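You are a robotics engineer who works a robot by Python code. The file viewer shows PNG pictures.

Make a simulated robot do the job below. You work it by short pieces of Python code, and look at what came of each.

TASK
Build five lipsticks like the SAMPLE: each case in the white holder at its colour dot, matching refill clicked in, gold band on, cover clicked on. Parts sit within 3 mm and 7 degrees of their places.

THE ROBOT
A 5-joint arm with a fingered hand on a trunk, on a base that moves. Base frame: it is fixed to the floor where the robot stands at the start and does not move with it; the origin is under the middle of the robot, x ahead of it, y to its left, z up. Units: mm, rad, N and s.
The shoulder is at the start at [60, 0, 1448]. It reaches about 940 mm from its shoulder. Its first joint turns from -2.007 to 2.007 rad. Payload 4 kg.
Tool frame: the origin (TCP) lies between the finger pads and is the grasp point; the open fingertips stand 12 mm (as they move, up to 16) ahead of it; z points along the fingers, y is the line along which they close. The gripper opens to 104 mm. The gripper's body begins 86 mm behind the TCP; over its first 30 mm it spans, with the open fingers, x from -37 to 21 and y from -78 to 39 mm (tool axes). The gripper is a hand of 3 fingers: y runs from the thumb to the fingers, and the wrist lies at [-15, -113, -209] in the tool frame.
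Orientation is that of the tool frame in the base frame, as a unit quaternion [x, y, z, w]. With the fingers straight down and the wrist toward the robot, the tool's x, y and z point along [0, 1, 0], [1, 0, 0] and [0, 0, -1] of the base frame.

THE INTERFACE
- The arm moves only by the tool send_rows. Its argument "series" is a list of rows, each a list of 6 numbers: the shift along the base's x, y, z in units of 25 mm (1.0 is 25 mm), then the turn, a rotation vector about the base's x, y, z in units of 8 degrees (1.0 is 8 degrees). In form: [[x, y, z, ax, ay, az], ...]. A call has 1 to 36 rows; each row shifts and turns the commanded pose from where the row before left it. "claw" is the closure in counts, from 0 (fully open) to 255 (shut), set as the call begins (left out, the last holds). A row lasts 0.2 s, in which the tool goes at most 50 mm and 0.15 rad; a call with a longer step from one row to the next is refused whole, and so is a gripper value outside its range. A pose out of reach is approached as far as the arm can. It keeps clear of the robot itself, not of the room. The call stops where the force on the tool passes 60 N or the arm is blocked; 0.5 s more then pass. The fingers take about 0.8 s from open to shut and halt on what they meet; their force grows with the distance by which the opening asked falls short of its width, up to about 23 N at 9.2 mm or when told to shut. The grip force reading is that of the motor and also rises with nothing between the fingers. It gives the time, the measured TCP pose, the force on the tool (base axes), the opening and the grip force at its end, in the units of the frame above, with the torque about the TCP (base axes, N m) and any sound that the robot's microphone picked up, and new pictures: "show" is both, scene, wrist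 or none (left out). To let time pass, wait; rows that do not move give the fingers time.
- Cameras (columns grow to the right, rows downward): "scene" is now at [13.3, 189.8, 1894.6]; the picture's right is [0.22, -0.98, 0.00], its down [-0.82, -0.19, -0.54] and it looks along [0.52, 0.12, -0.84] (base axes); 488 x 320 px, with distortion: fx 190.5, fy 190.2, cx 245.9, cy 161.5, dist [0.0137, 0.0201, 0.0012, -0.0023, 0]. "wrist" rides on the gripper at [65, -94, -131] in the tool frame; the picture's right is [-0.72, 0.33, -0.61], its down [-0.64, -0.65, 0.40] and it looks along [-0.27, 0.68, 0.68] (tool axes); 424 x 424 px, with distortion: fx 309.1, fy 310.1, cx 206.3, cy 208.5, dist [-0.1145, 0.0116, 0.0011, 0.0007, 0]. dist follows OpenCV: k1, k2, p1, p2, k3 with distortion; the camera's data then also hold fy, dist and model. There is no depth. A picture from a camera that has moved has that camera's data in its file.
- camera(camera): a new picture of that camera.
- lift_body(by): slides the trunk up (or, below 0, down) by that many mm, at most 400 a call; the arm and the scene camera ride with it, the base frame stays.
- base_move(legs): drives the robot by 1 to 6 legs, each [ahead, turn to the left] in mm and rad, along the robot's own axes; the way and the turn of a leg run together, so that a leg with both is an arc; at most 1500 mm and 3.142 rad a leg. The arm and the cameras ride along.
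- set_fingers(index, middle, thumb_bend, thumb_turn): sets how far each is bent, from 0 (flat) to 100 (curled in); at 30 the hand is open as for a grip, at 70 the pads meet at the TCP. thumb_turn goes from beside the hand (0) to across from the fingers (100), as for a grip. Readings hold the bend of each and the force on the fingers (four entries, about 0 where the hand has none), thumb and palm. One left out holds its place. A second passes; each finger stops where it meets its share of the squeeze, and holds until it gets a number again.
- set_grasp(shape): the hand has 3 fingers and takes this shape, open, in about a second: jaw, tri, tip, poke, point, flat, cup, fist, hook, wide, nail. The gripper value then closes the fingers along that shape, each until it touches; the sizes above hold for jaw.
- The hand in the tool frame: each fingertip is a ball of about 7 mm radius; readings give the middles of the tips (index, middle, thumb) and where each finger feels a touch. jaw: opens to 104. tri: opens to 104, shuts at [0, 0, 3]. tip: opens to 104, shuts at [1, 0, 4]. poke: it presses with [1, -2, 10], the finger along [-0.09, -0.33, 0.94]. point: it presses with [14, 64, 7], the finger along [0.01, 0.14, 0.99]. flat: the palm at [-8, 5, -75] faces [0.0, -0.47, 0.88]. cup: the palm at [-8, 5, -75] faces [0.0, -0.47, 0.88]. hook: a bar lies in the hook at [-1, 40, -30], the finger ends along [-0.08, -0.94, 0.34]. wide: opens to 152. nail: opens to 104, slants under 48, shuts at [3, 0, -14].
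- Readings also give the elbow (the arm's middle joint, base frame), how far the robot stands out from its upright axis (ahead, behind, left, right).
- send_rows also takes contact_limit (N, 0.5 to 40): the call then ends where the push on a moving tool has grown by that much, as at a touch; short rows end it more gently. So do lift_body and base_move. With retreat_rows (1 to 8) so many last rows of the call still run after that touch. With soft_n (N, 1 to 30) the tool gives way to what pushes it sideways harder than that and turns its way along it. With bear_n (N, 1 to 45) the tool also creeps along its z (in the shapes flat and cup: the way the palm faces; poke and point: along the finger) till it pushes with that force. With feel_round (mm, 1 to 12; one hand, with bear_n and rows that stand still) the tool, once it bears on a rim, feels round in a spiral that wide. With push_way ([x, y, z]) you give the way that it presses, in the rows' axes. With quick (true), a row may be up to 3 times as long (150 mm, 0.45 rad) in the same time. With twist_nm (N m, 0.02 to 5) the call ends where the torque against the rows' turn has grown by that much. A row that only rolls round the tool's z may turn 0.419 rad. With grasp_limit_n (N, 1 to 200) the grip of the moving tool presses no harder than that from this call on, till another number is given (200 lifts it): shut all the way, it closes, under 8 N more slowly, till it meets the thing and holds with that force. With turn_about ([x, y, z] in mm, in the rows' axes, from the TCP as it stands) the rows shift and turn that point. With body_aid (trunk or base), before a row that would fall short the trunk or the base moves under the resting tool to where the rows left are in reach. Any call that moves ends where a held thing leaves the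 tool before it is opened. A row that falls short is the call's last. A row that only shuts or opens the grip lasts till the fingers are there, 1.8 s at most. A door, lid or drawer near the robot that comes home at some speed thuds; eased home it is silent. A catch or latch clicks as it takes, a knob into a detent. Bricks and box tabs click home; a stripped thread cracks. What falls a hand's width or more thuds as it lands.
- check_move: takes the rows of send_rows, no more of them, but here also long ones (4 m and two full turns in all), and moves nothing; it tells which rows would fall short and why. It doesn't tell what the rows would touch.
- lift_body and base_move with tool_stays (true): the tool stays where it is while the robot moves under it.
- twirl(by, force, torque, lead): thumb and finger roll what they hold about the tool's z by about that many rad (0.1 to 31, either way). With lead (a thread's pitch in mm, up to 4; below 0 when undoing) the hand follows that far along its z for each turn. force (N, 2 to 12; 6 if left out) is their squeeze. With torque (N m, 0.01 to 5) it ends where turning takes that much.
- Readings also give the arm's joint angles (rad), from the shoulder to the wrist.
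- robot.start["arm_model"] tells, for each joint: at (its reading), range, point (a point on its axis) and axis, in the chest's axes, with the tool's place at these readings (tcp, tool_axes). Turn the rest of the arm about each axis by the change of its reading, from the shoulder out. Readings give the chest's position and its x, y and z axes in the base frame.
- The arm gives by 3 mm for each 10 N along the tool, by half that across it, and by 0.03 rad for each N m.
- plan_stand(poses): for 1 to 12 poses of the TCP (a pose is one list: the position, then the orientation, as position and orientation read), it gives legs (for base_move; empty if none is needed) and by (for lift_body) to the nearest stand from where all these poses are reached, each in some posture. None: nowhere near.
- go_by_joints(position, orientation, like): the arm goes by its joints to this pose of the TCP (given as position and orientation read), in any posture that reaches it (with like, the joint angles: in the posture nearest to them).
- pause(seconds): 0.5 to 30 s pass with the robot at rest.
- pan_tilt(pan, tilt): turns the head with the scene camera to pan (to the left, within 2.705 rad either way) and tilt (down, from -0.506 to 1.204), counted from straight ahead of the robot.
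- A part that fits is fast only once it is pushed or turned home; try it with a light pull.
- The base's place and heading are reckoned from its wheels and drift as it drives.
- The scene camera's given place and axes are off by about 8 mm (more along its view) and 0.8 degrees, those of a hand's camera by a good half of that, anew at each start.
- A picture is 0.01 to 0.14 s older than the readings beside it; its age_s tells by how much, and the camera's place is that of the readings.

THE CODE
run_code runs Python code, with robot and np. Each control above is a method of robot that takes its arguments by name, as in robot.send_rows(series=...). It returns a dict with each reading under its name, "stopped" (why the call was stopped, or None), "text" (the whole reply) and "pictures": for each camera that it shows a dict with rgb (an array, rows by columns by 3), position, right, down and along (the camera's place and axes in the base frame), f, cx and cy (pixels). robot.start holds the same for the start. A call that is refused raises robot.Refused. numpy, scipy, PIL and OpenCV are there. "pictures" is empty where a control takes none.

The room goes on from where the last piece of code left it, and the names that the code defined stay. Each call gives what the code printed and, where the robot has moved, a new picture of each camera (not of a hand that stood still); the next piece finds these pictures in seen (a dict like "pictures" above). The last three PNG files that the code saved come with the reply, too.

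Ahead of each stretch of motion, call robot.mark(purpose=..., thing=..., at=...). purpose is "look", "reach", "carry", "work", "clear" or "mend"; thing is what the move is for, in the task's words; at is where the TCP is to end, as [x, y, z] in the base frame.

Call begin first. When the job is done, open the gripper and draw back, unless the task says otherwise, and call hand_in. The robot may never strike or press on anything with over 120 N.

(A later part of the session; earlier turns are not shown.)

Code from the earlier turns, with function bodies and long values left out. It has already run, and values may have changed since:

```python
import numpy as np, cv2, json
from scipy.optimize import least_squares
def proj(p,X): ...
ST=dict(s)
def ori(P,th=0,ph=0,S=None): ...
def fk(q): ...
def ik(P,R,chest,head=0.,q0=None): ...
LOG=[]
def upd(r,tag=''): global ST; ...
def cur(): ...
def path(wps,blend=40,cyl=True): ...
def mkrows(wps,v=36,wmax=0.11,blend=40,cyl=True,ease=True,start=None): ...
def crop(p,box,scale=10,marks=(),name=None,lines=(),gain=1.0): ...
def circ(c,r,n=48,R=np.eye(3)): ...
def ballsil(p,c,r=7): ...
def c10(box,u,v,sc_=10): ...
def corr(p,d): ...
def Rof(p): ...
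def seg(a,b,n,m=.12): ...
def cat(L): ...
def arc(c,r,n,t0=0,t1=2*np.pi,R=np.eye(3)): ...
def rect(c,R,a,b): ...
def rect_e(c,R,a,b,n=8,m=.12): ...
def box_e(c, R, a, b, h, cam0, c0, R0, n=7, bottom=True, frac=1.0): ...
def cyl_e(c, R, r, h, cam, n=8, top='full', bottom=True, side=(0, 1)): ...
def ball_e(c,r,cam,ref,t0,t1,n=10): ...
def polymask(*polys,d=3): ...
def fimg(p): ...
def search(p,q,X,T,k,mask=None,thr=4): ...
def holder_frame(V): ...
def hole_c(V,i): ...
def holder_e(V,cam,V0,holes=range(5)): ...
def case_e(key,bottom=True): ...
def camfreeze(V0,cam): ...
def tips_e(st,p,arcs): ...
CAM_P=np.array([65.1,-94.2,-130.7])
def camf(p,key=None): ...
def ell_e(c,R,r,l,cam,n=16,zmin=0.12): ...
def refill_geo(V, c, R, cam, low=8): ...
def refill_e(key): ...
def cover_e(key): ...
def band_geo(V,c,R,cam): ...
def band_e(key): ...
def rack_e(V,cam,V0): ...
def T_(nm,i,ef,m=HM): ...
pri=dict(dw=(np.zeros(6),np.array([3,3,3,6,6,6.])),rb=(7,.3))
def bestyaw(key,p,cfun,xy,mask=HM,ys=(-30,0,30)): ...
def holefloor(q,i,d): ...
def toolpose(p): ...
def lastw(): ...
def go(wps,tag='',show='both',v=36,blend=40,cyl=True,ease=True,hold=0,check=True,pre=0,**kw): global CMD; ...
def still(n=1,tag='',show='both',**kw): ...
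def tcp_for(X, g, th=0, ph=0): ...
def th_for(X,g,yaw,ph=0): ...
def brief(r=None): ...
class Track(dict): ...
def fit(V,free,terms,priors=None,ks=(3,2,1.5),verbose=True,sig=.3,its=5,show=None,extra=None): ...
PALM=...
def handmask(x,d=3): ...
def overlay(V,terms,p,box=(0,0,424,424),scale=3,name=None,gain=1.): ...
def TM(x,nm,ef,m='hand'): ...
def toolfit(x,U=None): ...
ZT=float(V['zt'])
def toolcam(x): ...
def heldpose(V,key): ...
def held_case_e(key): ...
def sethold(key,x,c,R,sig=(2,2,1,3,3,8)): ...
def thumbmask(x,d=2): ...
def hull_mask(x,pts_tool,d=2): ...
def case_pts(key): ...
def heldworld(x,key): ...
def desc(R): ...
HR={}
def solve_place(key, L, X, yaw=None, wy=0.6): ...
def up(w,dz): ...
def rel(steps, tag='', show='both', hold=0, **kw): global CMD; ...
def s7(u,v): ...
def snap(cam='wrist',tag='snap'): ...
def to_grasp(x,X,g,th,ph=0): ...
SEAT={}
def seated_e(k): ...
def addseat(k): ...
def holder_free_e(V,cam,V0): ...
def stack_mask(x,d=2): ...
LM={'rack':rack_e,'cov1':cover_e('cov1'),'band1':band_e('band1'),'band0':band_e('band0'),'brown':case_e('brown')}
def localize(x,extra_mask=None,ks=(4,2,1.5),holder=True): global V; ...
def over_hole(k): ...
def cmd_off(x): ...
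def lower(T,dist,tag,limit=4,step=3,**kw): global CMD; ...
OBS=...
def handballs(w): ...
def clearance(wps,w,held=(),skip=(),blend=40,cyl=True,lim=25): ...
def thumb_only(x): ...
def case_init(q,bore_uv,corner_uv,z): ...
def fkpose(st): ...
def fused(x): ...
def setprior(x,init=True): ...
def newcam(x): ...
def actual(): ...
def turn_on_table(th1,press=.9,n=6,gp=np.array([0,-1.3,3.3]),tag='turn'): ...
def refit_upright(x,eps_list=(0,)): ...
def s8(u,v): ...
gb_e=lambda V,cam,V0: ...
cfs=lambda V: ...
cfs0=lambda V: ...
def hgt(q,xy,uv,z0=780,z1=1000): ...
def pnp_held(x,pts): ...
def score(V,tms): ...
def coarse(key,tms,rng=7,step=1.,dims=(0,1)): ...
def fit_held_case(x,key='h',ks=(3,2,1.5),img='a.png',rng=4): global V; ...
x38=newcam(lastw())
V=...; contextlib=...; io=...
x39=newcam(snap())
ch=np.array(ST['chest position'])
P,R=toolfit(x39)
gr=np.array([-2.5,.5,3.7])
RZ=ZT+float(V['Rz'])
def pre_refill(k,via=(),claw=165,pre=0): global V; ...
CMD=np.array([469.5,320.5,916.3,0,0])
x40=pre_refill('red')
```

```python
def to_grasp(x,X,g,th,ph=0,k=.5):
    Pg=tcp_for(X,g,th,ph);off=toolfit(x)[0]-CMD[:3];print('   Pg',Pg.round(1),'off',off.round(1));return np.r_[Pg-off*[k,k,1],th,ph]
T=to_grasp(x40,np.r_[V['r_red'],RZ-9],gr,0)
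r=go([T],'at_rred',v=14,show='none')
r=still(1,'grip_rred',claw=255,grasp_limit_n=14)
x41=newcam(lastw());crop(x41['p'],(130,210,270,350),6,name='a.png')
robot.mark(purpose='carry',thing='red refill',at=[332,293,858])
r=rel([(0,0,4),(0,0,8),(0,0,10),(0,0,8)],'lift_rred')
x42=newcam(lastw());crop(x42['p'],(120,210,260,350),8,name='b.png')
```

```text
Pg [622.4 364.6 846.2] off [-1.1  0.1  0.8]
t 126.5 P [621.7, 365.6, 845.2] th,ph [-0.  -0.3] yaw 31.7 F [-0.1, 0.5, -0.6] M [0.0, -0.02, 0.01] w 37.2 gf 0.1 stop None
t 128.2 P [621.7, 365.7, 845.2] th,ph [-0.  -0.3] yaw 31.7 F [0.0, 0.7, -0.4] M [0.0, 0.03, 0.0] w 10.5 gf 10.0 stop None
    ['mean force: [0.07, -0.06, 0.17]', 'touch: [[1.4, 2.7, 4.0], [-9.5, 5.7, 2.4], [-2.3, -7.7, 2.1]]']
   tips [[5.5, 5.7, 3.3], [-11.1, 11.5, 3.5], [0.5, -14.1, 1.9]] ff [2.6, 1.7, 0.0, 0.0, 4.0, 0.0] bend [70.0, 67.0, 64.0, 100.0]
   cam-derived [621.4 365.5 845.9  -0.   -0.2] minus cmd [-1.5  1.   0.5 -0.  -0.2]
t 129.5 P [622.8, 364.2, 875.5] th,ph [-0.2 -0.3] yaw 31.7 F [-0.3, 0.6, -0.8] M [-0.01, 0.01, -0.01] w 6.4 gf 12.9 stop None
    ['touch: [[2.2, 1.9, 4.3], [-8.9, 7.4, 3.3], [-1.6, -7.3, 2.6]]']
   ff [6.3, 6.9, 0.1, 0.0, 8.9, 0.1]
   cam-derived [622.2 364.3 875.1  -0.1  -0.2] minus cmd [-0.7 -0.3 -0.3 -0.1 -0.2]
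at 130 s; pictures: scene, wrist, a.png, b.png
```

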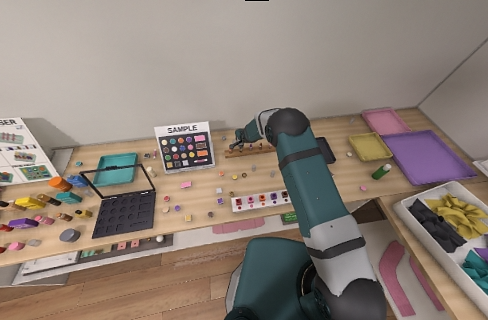

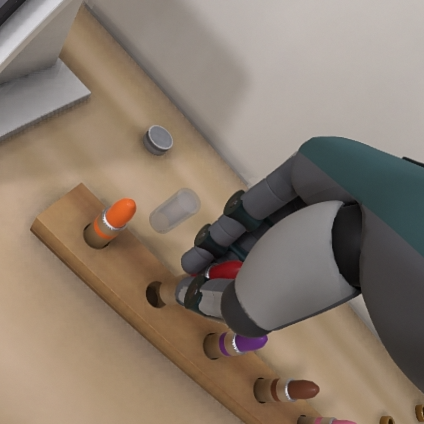

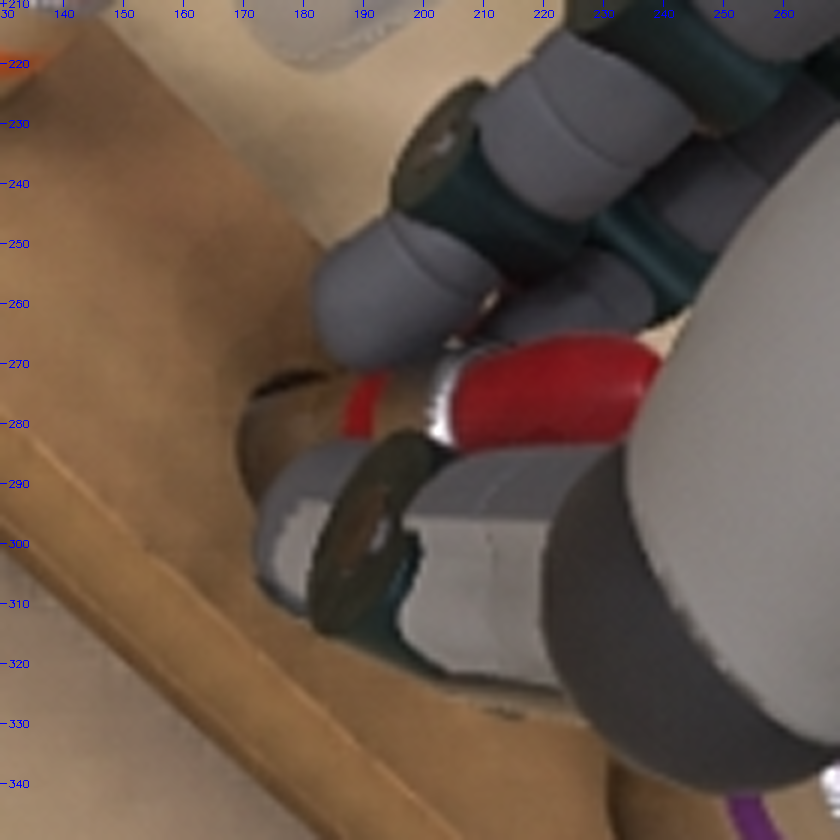

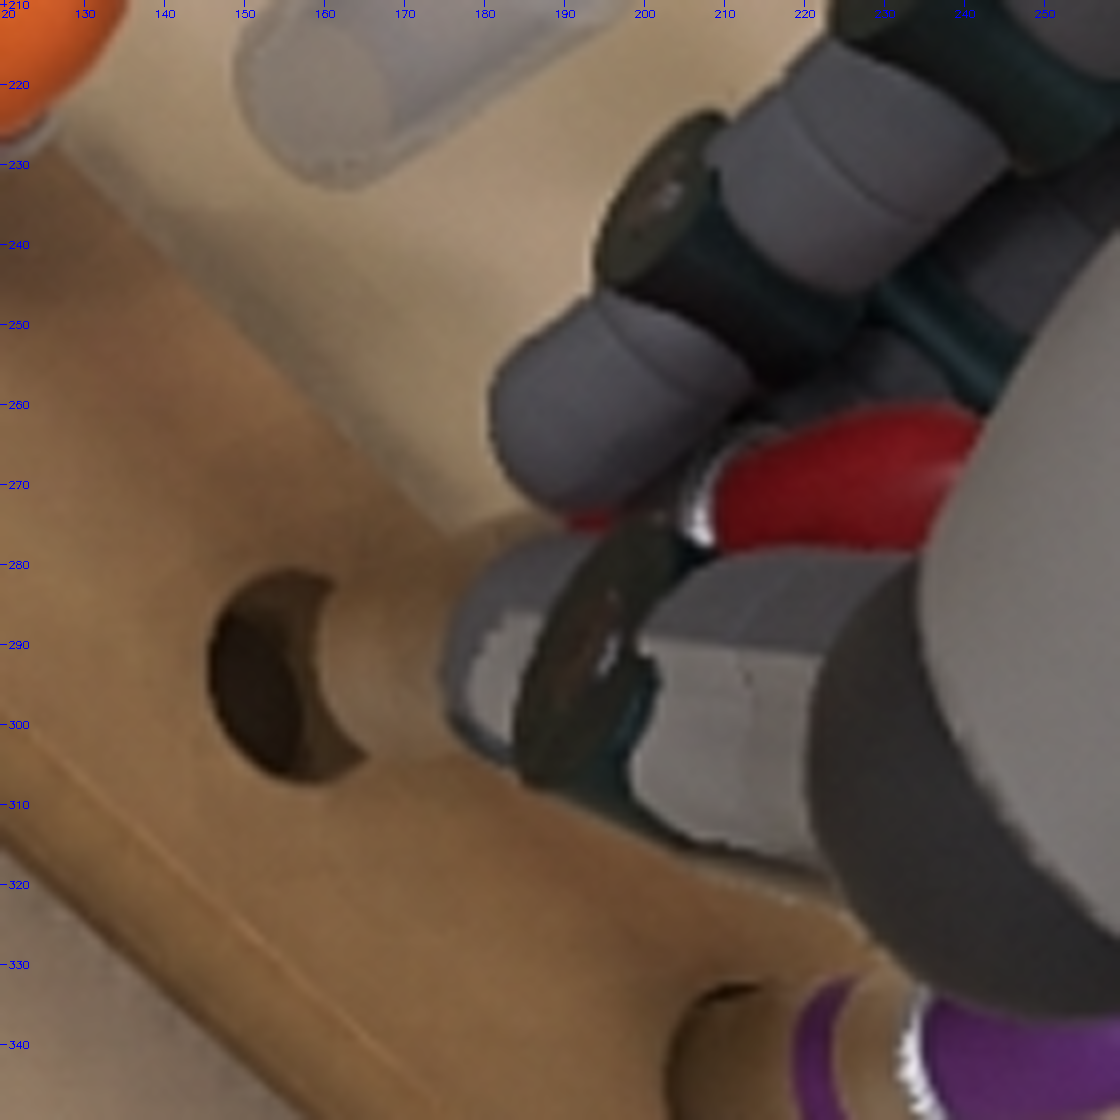

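```python
V['Rl']=np.array(45.)
def held_refill_e(key):
    def f(V,cam,V0):
        c,R=heldpose(V,key);rs,z1,z2,rb,lb,zb=V['Rs'];L=V['Rl']
        d=R.T@(cam-c);a=np.arctan2(d[1],d[0])
        return cat([cyl_e(c,R,rs,L,cam,12,top=None,bottom=True,side=(.4,.97)),ell_e(c+R[:,2]*zb,R,rb,lb,cam,20),cyl_e(c+R[:,2]*5,R,rb,5,cam,4,top=None,bottom=False)])
    return f
def touchpts(st):
    return [np.array(t,float) for t in st.get('touch',[]) if t is not None and not isinstance(t,str) and len(t)==3]
def touch_extra(key,sts,rad,sg=.8):
    Tp=[t for st in sts for t in touchpts(st)]
    def f(U):
        c,R=heldpose(U,key);return np.array([(np.linalg.norm((R.T@(t-c))[:2])-rad)/sg for t in Tp])
    return f
def tipmask(x,i,rad=7.3,d=1):
    c=np.array(x['r']['fingertips'][i],float);return polymask(ballsil(toolcam(x)(V),c,rad),d=d)
def thumbmask(x,d=2):
    q=toolcam(x)(V);m=polymask(PALM,d=0)
    c=np.array(x['r']['fingertips'][2],float);u=proj(q,c)[0];rr=309*7.6/np.linalg.norm(c-q['position'])
    b=(228,u[1]*.75+80);mid=u+(np.array(b)-u)*.25;I=lambda a:tuple(int(round(z)) for z in a)
    cv2.line(m,I(u),I(mid),1,int(2*rr+1));cv2.line(m,I(mid),I(b),1,int(2*rr*1.15));cv2.circle(m,I(mid),int(rr*1.35),1,-1)
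    return cv2.dilate(m,np.ones((2*d+1,2*d+1),np.uint8))
print(x42['r']['touch'],x42['r']['fingertips'])
def sethold_t(key,c,sig=(1.5,1.5,1,5,5,.001),rv=(0,0,0)):
    HR[key]=np.diag([1,-1,-1.]);V[key]=np.r_[c,rv];pri[key]=(V[key].copy(),np.array(sig,float))
sethold_t('h',[-5,0,-6.5]);pri['Rl']=(45,5)
cam=toolcam(x42)(V)
def pick_fit(x,items):
    # items: (kind, uv) hand-picked silhouette points, for a start value
    def f(h):
        U=dict(V);U['h']=np.r_[h[:5],0];U['Rl']=np.array(h[5]);c,R=heldpose(U,'h');rs,z1,z2,rb,lb,zb=V['Rs'];e=[]
        for kind,u in items:
            if kind=='bot': X=cyl_e(c,R,rs,h[5],CAM_P,200,top=None,side=None)[0]
            if kind=='side': X=cyl_e(c,R,rs,h[5],CAM_P,200,top=None,bottom=False)[0]
            if kind=='bul': X=ell_e(c+R[:,2]*zb,R,rb,lb,cam['position'],300)[0]
            if kind=='top': X=arc(c,rs-.5,300,R=R)[0]
            e.append(np.linalg.norm(proj(cam,X)-u,axis=1).min()/.4)
        return np.r_[e,touch_extra('h',[x['r']],7.9)(U),(h[:3]-pri['h'][0][:3])/[3,3,1],h[3:5]/8,(h[5]-45)/5]
    o=least_squares(f,np.r_[V['h'][:5],V['Rl']],diff_step=None,x_scale=1.);print(o.x.round(2),o.fun.round(1));V['h']=np.r_[o.x[:5],0];V['Rl']=np.array(o.x[5])
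pick_fit(x42,[('bot',(159.3,288)),('bot',(161.5,298)),('bot',(165,303)),('side',(172,304.2)),('side',(182,274.5)),('bul',(235,259.6)),('bul',(225,261.3)),('bul',(240,260.2)),('top',(205.5,274))])
ht=[('held',x42['p'],toolcam(x42),held_refill_e('h'),thumbmask(x42)|tipmask(x42,0))]
V=fit(V,['h','Rl'],ht,pri,ks=(1.5,1.5),extra=touch_extra('h',[x42['r']],7.9))
c,R=heldworld(x42,'h');print(c,desc(R))
overlay(V,ht,x42['p'],(140,230,260,330),9,'a.png',gain=1.3)
```

```text
[[2.2, 1.9, 4.3], [-8.9, 7.4, 3.3], [-1.6, -7.3, 2.6]] [[6.2, 4.6, 3.8], [-11.2, 11.2, 4.6], [1.3, -12.7, 2.2]]
[-6.51 -0.08 -4.77  2.12  5.11 42.97] [ 4.2  5.   1.9 10.3  3.1  1.4  0.9  2.3  1.2  0.4  0.6  0.3 -0.5 -0.   1.7  0.3  0.6 -0.4]
h [-6.73 -0.56 -6.86 -0.36  2.73  0.  ] +- [0.34 0.43 0.73 1.41 1.21 0.  ]
Rl 46.4 +- [2.08]
held:25/0.16
[625.22667292 358.2523896  881.96602364] lean(x,y) [ 1.2 -2.3] yaw 121.7
at 130 s; pictures: a.png
```

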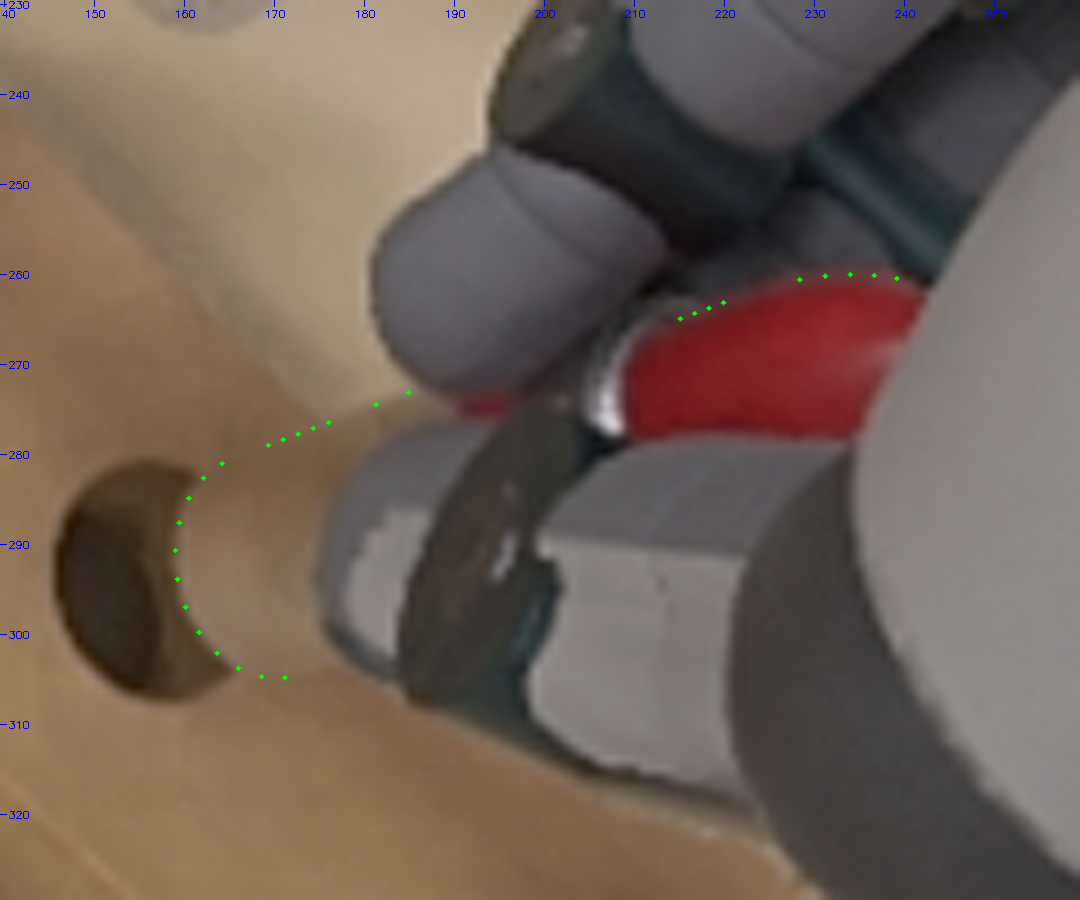

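```python
with contextlib.redirect_stdout(io.StringIO()): localize(x42,holder=False,extra_mask=polymask([(158,272),(245,255),(245,300),(160,308)]))
V['rh']=np.r_[V['r_red'],8.7,15.]
def rackhole_e(V,cam,V0):
    x,y,r_,d=V['rh'];c=np.array([x,y,V['zt']+V['rack'][5]]);a=np.arctan2(cam[1]-y,cam[0]-x)
    return cat([arc(c,r_,30),arc(c-[0,0,d],r_,10,a+np.pi-.8,a+np.pi+.8)])
mk=polymask([(159,280),(245,255),(245,300),(165,304),(159,295)],d=2)
tm=[TM(x42,'rh',rackhole_e,mk)]
for d0 in(13,16):
    V['rh']=np.r_[V['r_red'],8.7,d0];V=fit(V,['rh'],tm,pri,ks=(2,1.5,1.2));print('length',RZ-(ZT+V['rack'][5]-V['rh'][3]))
overlay(V,tm,x42['p'],(140,270,180,315),16,'a.png',gain=1.6)
```

```text
rh [624.44 362.66   9.06  15.66] +- [0.13 0.07 0.09 0.41]
rh@42:24/0.04
length 46.00630350783183
rh [624.44 362.66   9.06  15.66] +- [0.13 0.07 0.09 0.41]
rh@42:24/0.04
length 46.00658309534265
at 130 s; pictures: a.png
```

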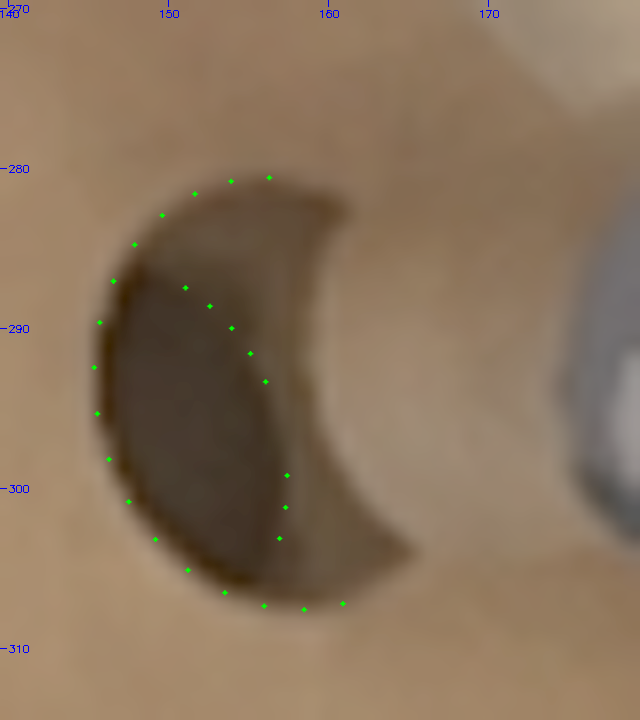

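```python
V['Rl']=np.array(46.);pri['Rl']=(46.,.4);pri['h']=(np.array([-6,0,-6.5,0,0,0]),np.array([2,2,.5,5,5,.001]))
V=fit(V,['h'],ht,pri,ks=(1.5,1.5),extra=touch_extra('h',[x42['r']],7.9))
RL=46.;OBS.pop('r_red')
def seat_top(k): return np.r_[V['s_'+k][:2],V['H'][3]+V['sz']]
T=solve_place('h',RL,seat_top('red')+[0,0,5])
wps=[up(CMD,25)+[-8,-3,0,0,0],up(T,32),T]
clearance(wps,10,held=[(-5,0,33,8)],blend=22)
r=go(wps,'over_rred',v=32,blend=22,hold=1)
x43=newcam(lastw());crop(x43['p'],(120,210,260,350),8,name='a.png');print(r['fingertips'])
```

```text
h [-6.82 -0.45 -6.6  -0.11  2.94  0.  ] +- [0.32 0.36 0.42 0.44 0.48 0.  ]
held:25/0.15
   plan [328.  296.9 884. ] [-2.9 -0.1] lean(x,y) [-0. -0.] yaw 140.0
   clearance {'seat_red': 4.2}
t 132.8 P [328.3, 297.2, 883.6] th,ph [-2.7 -0.5] yaw 50.0 F [-0.4, 0.0, -0.2] M [0.03, 0.02, 0.0] w 4.9 gf 13.6 stop None
    ['touch: [[0.0, 2.1, 3.2], [-9.1, 7.0, 2.6], [-1.7, -7.1, 3.0]]']
   cam-derived [327.4 297.7 883.8  -2.7  -0.5] minus cmd [-0.7  0.8 -0.2  0.2 -0.4]
[[6.3, 3.8, 2.6], [-11.2, 11.2, 4.6], [1.6, -10.6, 3.2]]
at 133 s; pictures: scene, wrist, a.png
```

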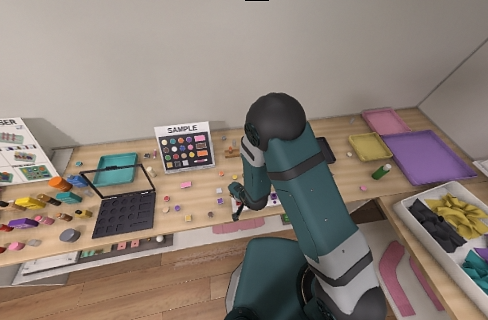

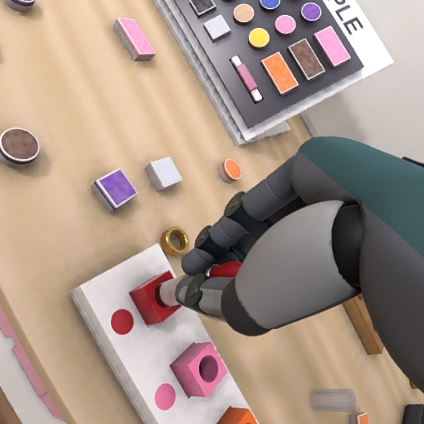

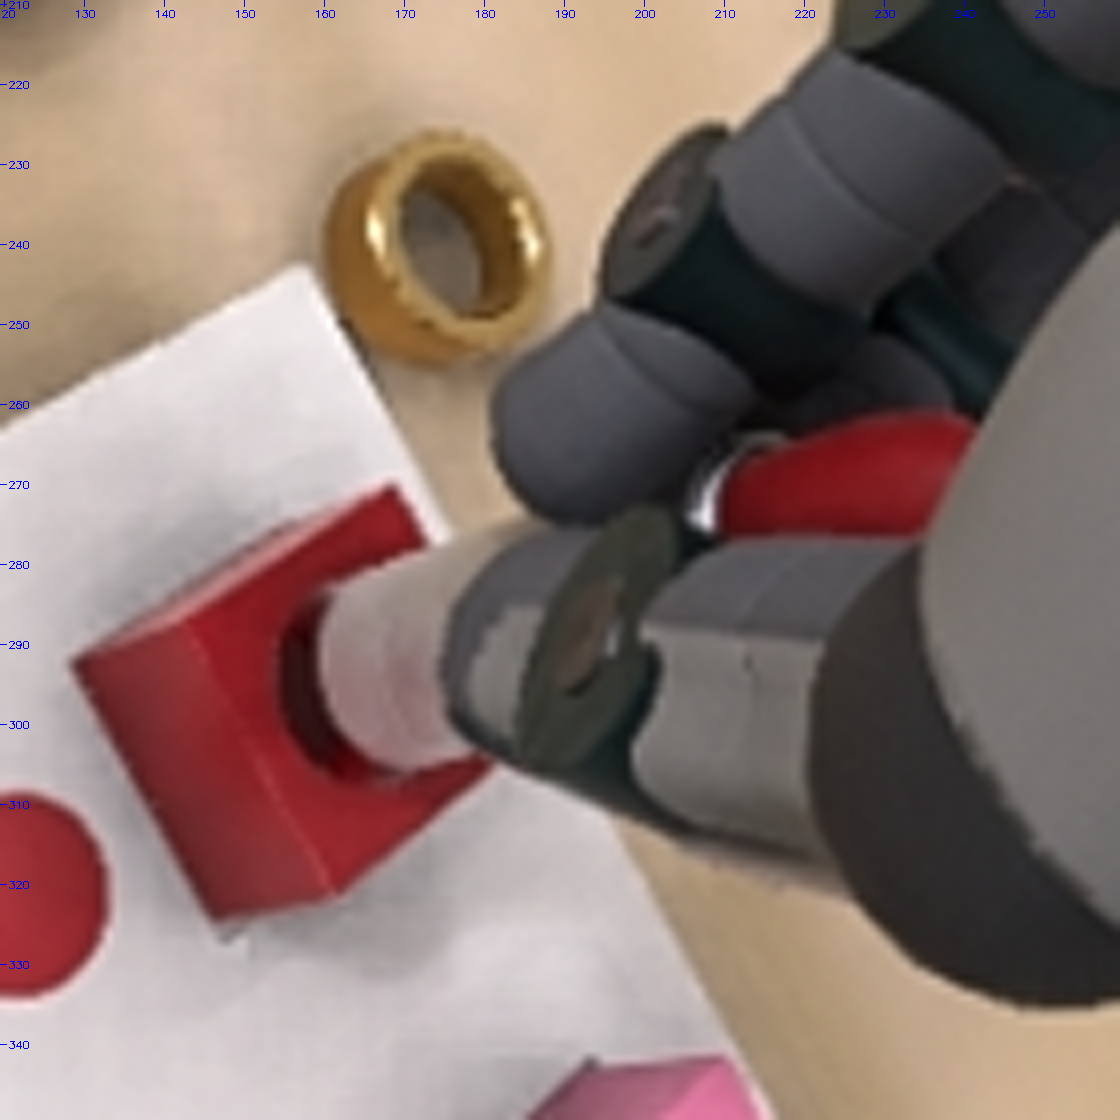

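```python
def refill_pts(key):
    c,R=heldpose(V,key);return np.vstack([circ(c,8,16,R),circ(c-R[:,2]*RL,8,16,R)])
def fingermask(x): return thumbmask(x)|tipmask(x,0)
def over_case(k,sts=()):
    global V
    x=newcam(lastw())
    ht=[('held',x['p'],toolcam(x),held_refill_e('h'),fingermask(x))]
    V=fit(V,['h'],ht,pri,ks=(2.5,1.5,1.2),extra=touch_extra('h',[x['r']]+list(sts),7.9,1.))
    hm=hull_mask(x,refill_pts('h'),d=1);localize(x,hm)
    tm=[TM(x,'seat',seated_e(k),x['m']|hm)];pr=dict(pri);pr['s_'+k]=(V['s_'+k].copy(),np.array([1,1,2.]))
    V=fit(V,['s_'+k],tm,pr,ks=(2.5,1.5,1.2))
    c,R=heldworld(x,'h');d=c-R[:,2]*RL-seat_top(k);print('   bottom-bore',d.round(2),desc(R))
    overlay(V,ht+tm,x['p'],(120,240,250,335),8,'a.png');return x,d
x43,d=over_case('red',[x42['r']])
```

```text
h [-7.24 -0.69 -6.88  0.09  3.3  -0.  ] +- [0.28 0.32 0.39 0.37 0.4  0.  ]
held:26/0.12
e43 [-1.19  0.63 -0.34  1.75  1.45 -1.12] +- [0.15 0.22 0.15 0.89 0.58 0.6 ]
H@43:54/0.09 rack@43:9/0.08 band0@43:26/0.19
   tool fit [327.4 298.1 883.4] minus cmd [-0.6  1.3 -0.6]
s_red [331.33 292.74  24.07] +- [0.09 0.05 0.26]
seat@43:46/0.18
   bottom-bore [0.36 0.45 4.68] lean(x,y) [0.7 0. ] yaw 140.0
at 133 s; pictures: a.png
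```

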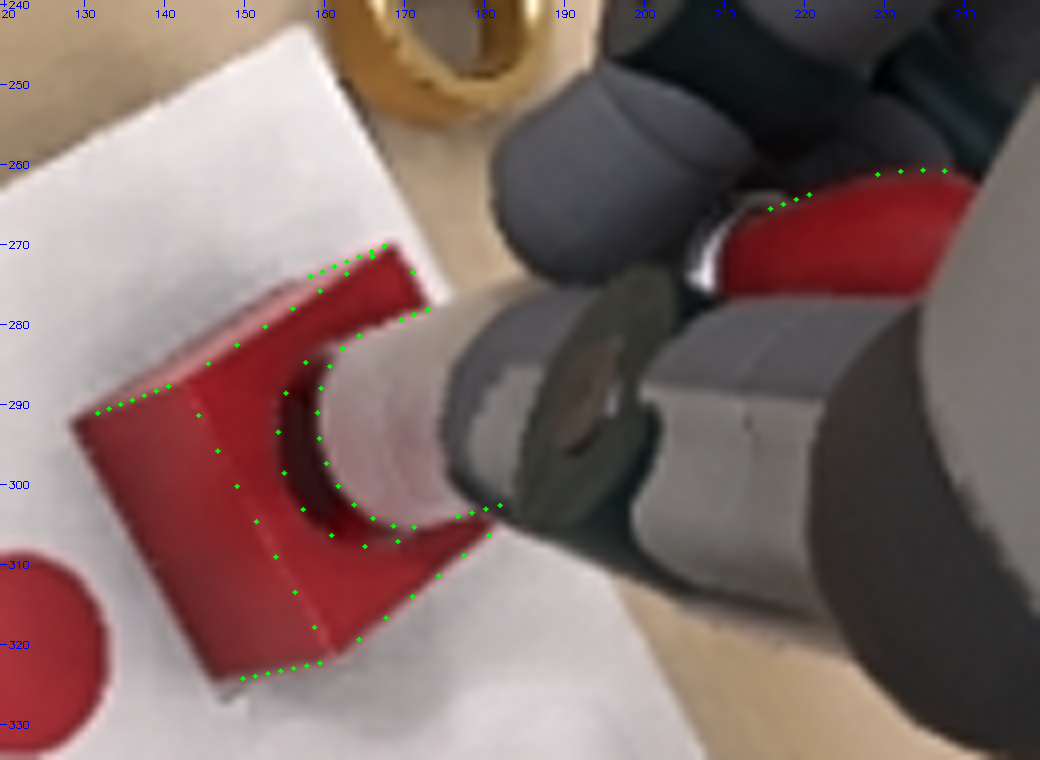

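```python
OFF=cmd_off(x43);corr_=-(d[:2]-.5*OFF[:2]);print(corr_)
r=rel([(corr_[0],corr_[1],-2)]+[(0,0,-2.5)]*3+[(0,0,-4)]*4,'in_rred',contact_limit=3)
x44=newcam(lastw());crop(x44['p'],(120,210,260,350),6,name='a.png');print(r['fingertips'])
```

```text
[-0.67779518  0.18623604]
t 135.1 P [326.8, 297.7, 861.8] th,ph [-2.7 -0.5] yaw 50.0 F [0.7, -0.3, 0.3] M [0.02, 0.04, 0.0] w 5.0 gf 14.0 stop stopped in row 8: the force on the tool changed by as much as was asked; the commanded pose now lies on the row's line, as far along as the tool got
    ['touch: [[2.0, 0.7, 3.7], [-9.3, 6.4, 3.7], [-0.7, -6.8, 3.4]]', 'heard: snap', "stopped in row 8: the force on the tool changed by as much as was asked; the commanded pose now lies on the row's line, as far along as the tool got"]
   ff [5.1, 10.7, 0.0, 0.0, 12.2, 0.0]
   cam-derived [326.2 298.2 861.7  -2.7  -0.4] minus cmd [-1.1  1.1  3.2  0.2 -0.3]
[[5.5, 2.6, 3.5], [-9.9, 11.3, 4.3], [1.6, -10.6, 3.2]]
at 135 s; pictures: scene, wrist, a.png
```

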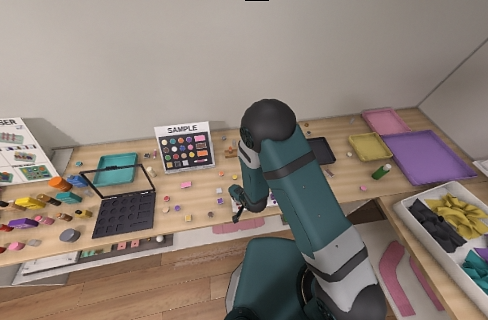

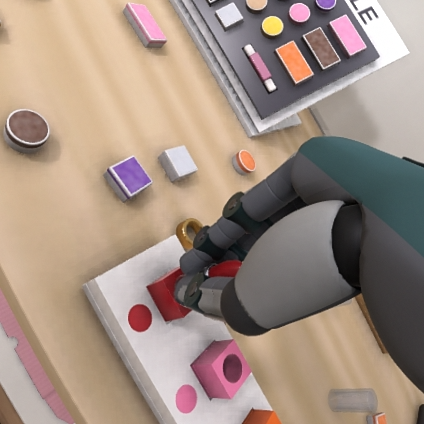

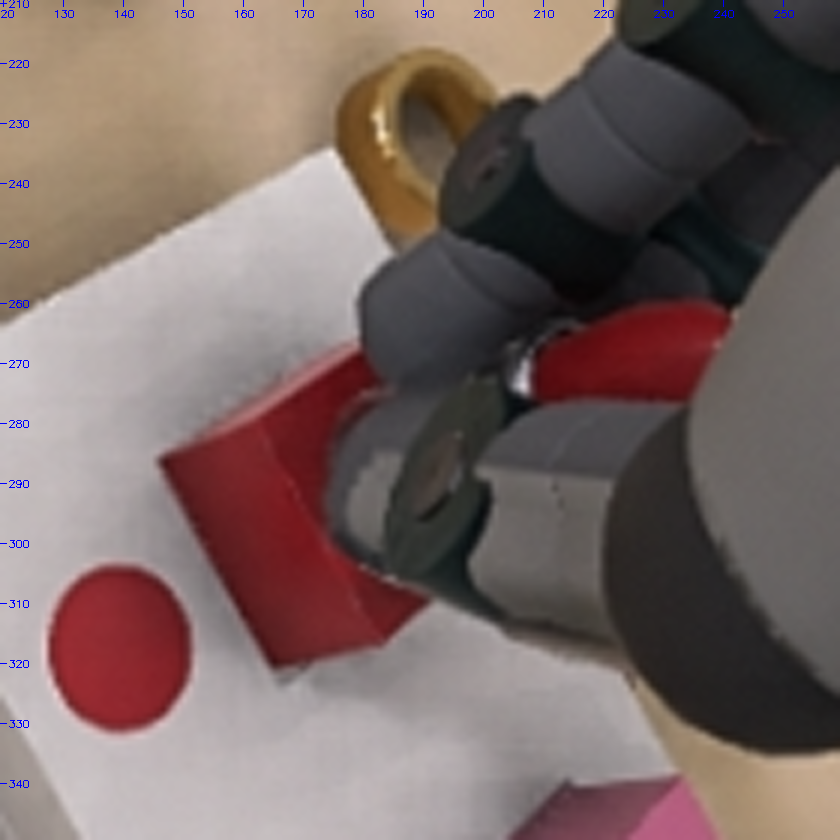

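```python
CMD[2]=861.7-OFF[2]-.5
robot.mark(purpose='work',thing='red refill',at=[327,297,858])
r=rel([(0,0,-2)]*4,'press_rred',contact_limit=10)
x45=newcam(lastw());crop(x45['p'],(120,210,260,350),6,name='a.png');print(r['fingertips'])
```

```text
t 136.5 P [327.1, 298.5, 860.9] th,ph [-2.7 -0.4] yaw 49.9 F [0.5, -0.9, 3.1] M [-0.02, -0.01, 0.0] w 5.4 gf 14.6 stop stopped in row 4: the force on the tool changed by as much as was asked; the commanded pose now lies on the row's line, as far along as the tool got
    ['touch: [[1.8, 1.0, 4.6], [-9.2, 6.2, 3.6], [-1.8, -6.9, 3.3]]', "stopped in row 4: the force on the tool changed by as much as was asked; the commanded pose now lies on the row's line, as far along as the tool got"]
   ff [5.0, 11.0, 0.0, 0.0, 12.3, 0.1]
   cam-derived [326.9 297.7 860.9  -2.7  -0.5] minus cmd [-0.4  0.7  7.1  0.2 -0.4]
[[5.5, 2.6, 3.5], [-10.0, 11.1, 3.6], [1.6, -10.6, 3.2]]
at 136 s; pictures: scene, wrist, a.png
```

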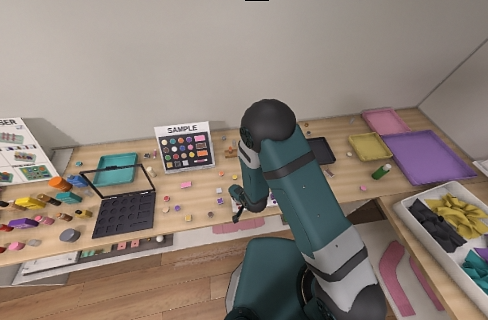

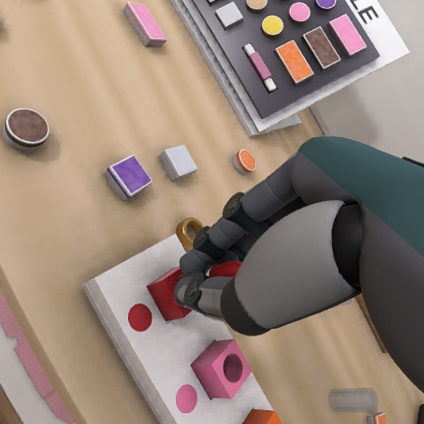

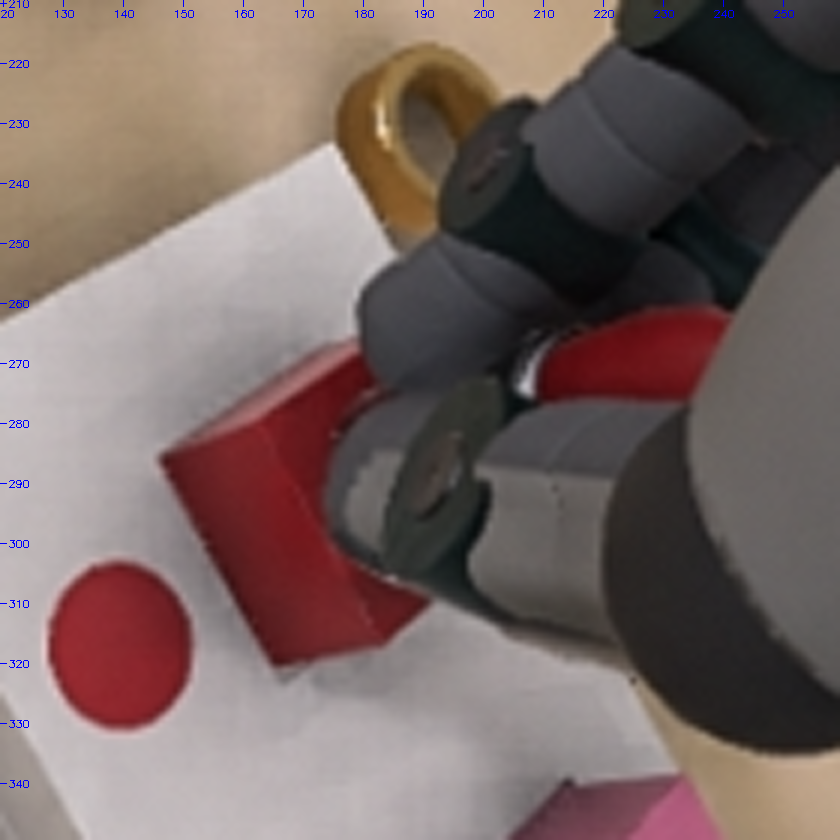

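```python
CMD[2]=860.4
def case_rise(x,k,hm):
    # height of the seated case's top in this picture, holder as the reference
    global V
    with contextlib.redirect_stdout(io.StringIO()): localize(x,hm)
    out=[]
    for z0 in(0,3):
        U=dict(V);U['sz']=V['sz']+z0;tm=[TM(x,'seat',seated_e(k),x['m']|hm)];pr=dict(pri);pr['s_'+k]=(V['s_'+k].copy(),np.array([.4,.4,2.]))
        U=fit(U,['s_'+k,'sz'],tm,pr,ks=(2.5,1.5),verbose=False);out.append((round(score(U,tm),2),round(float(U['sz']-V['sz']),2)))
    print('   case rise (score,mm)',out);return max(out)[1]
r=rel([(0,0,2),(0,0,2.5)],'pull_rred',contact_limit=6)
x46=newcam(lastw());crop(x46['p'],(120,210,260,350),6,name='a.png')
case_rise(x45,'red',hull_mask(x45,refill_pts('h')[:17]));case_rise(x46,'red',hull_mask(x46,refill_pts('h')[:17]))
```

```text
t 137.2 P [326.9, 298.9, 864.5] th,ph [-2.7 -0.5] yaw 50.0 F [0.4, 0.0, 0.0] M [0.03, -0.05, 0.02] w 5.8 gf 13.5 stop None
    ['touch: [[1.8, 0.9, 3.5], [-8.7, 7.5, 2.5], [-2.1, -8.1, 3.4]]']
   ff [5.1, 11.3, 0.0, 0.0, 11.3, 0.1]
   cam-derived [325.9 298.2 864.6  -2.7  -0.4] minus cmd [-1.5  1.1 -0.3  0.3 -0.3]
   case rise (score,mm) [(np.float64(5.57), 0.74), (np.float64(5.45), 2.36)]
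   case rise (score,mm) [(np.float64(5.57), 2.4), (np.float64(5.71), 3.15)]
at 137 s; pictures: scene, wrist, a.png
```

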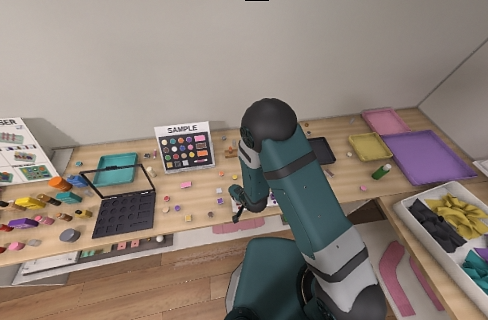

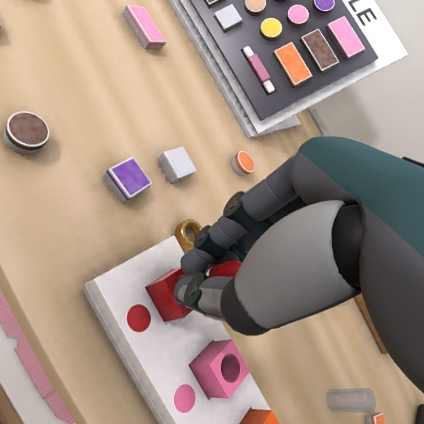

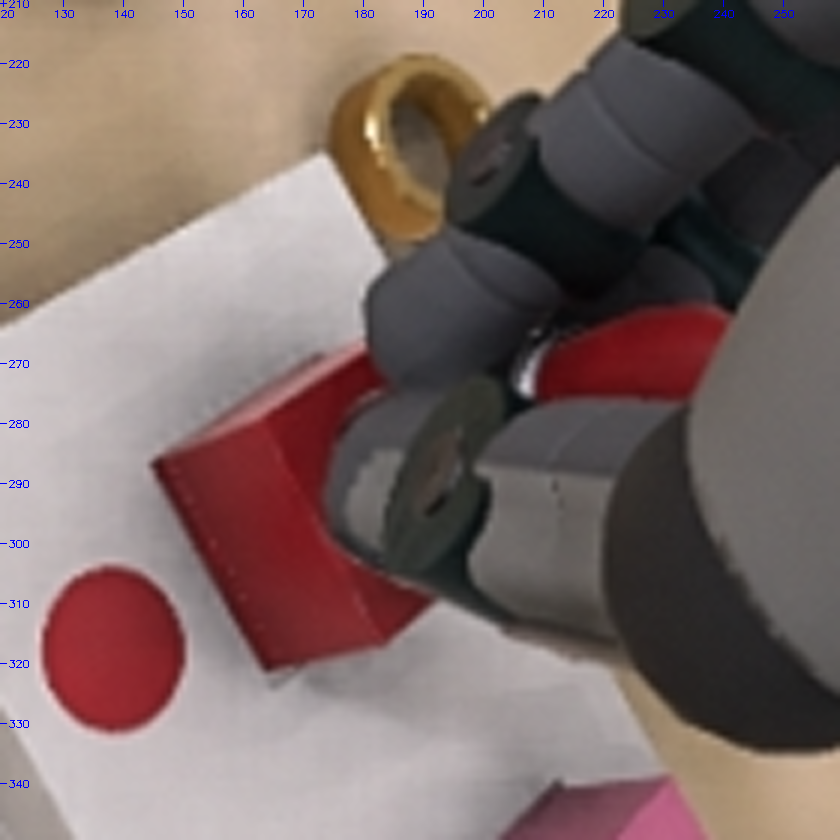

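```python
r=rel([(0,0,-2.2),(0,0,-2)],'down_rred',show='none')
SEAT['red']=1;gr=np.array([-3.5,.3,3.7])
x47=pre_refill('orange',via=[up(CMD,50),(420,330,925,0,0)],pre=1)
```

```text
t 137.9 P [327.4, 297.0, 861.7] th,ph [-2.7 -0.5] yaw 50.0 F [2.4, -0.3, 2.0] M [0.03, -0.04, 0.03] w 6.1 gf 13.9 stop None
    ['touch: [[1.5, 1.8, 2.8], [-9.4, 7.3, 2.6], [-2.2, -7.1, 1.9]]']
   ff [4.9, 12.4, 0.0, 0.0, 12.5, 0.0]
   clearance {'seat_red': 12.8, 'stick_red': 10.2}
t 142.0 P [599.2, 417.2, 871.7] th,ph [-0.1 -0.1] yaw 36.4 F [0.1, 0.0, -0.2] M [0.02, -0.01, 0.0] w 37.8 gf 0.0 stop None
   cam-derived [598.4 416.4 872.3  -0.   -0.2] minus cmd [-0.5  0.2 -1.9 -0.  -0.2]
e47 [ 0.52  0.03 -1.09 -0.97  0.11  0.73] +- [0.25 0.22 0.19 0.99 0.98 0.66]
rack@47:37/0.26 r_purple@47:44/0.26
   tool fit [598.7 416.7 873.4] minus cmd [-0.2  0.5 -0.8]
r_orange [601.3  413.62] +- [0.07 0.05]
r@47:31/0.25
   moved [0.07 0.03]
at 142 s; pictures: scene, wrist, a.png
```

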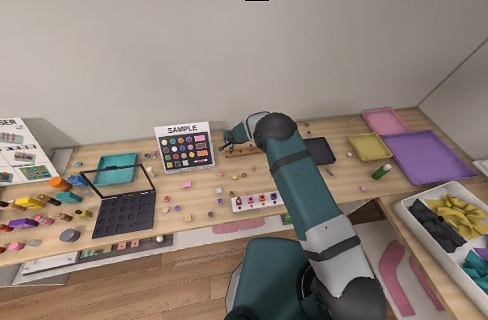

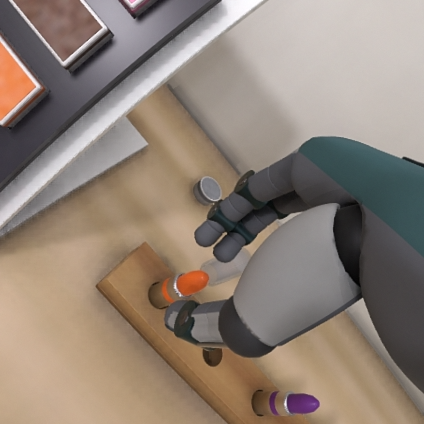

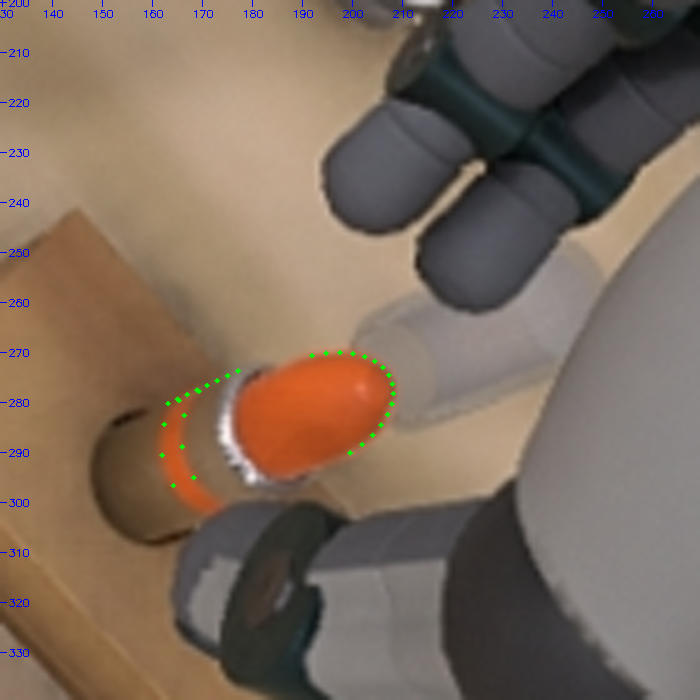

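```python
HREF=np.array([-7.,-.6,-6.8,0,3.1,0])
def take_refill(k,x,via=()):
    global V
    T=to_grasp(x,np.r_[V['r_'+k],RZ-9],gr,0)
    r=go([T],'at_r'+k,v=14,show='none');r=still(1,'grip_r'+k,claw=255,grasp_limit_n=14);zg=actual()[2]
    OBS.pop('r_'+k);sethold_t('h',np.r_[HREF[:2],zg-RZ-.7],sig=(2,2,.6,4,4,.001),rv=HREF[3:])
    T=solve_place('h',RL,seat_top(k)+[0,0,6])
    wps=[up(CMD,56)]+list(via)+[up(T,30),T];clearance(wps,10,held=[(-5,0,33,8)],blend=24)
    robot.mark(purpose='carry',thing=k+' refill',at=up(T,-24)[:3].round(1).tolist())
    r=go(wps,'over_r'+k,v=30,blend=24,hold=1);print(r['fingertips'])
    xx=newcam(lastw());ht=[('held',xx['p'],toolcam(xx),held_refill_e('h'),fingermask(xx))]
    return over_case(k)
x48,d=take_refill('orange',x47)
```

```text
Pg [599.  416.3 846.2] off [-0.2  0.5 -0.8]
t 143.3 P [600.1, 416.3, 846.6] th,ph [-0.  -0.3] yaw 36.4 F [-0.1, -0.4, -0.6] M [0.0, -0.01, 0.02] w 37.8 gf 0.1 stop None
t 145.2 P [600.3, 416.6, 846.5] th,ph [-0.  -0.3] yaw 36.4 F [0.1, 0.1, 1.0] M [-0.01, 0.0, 0.02] w 9.4 gf 6.7 stop None
    ['mean force: [-0.1, 0.11, 0.22]', 'touch: [[1.5, 3.9, 3.9], -, [-2.3, -9.6, 2.4]]']
   tips [[6.0, 7.8, 4.4], [-11.2, 12.3, 4.5], [0.4, -16.5, 2.9]] ff [1.1, 0.0, 0.0, 0.1, 0.6, 0.1] bend [69.0, 66.0, 65.0, 100.0]
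   cam-derived [599.2 416.5 846.9  -0.   -0.2] minus cmd [ 0.1  0.5 -0.2 -0.  -0.2]
   plan [376.2 195.9 886.3] [-3.1  0. ] lean(x,y) [-0. -0.] yaw 124.0
   clearance {'seat_orange': 6.5}
t 148.7 P [375.9, 195.7, 885.9] th,ph [-3.  -0.2] yaw 34.1 F [-0.5, -0.5, 0.0] M [0.01, -0.04, 0.01] w 8.6 gf 9.8 stop None
    ['touch: [[0.8, 2.1, 2.2], [-9.2, 7.9, 2.5], [-1.8, -6.0, 2.7]]']
   cam-derived [374.7 195.1 885.5  -3.   -0.2] minus cmd [-1.4 -0.8 -0.7  0.1 -0.2]
[[5.4, 4.7, 3.6], [-10.8, 11.7, 4.5], [0.6, -10.9, 2.4]]
h [-7.31  0.57 -5.9   1.01  2.98 -0.  ] +- [0.32 0.38 0.46 0.36 0.39 0.  ]
held:28/0.17
e48 [-0.1  -0.67 -0.04  1.01  0.85 -0.01] +- [0.14 0.13 0.07 0.41 0.48 0.41]
H@48:89/0.06 rack@48:45/0.06 cov1@48:9/0.09 band1@48:36/0.15 band0@48:9/0.14 r_purple@48:44/0.06
   tool fit [375.2 196.1 885.7] minus cmd [-1.   0.2 -0.5]
s_orange [379.15 190.48  23.6 ] +- [0.08 0.04 0.28]
seat@48:47/0.18
   bottom-bore [-0.3  -0.4   6.06] lean(x,y) [0.9 0.7] yaw 123.9
at 149 s; pictures: scene, wrist, a.png
```

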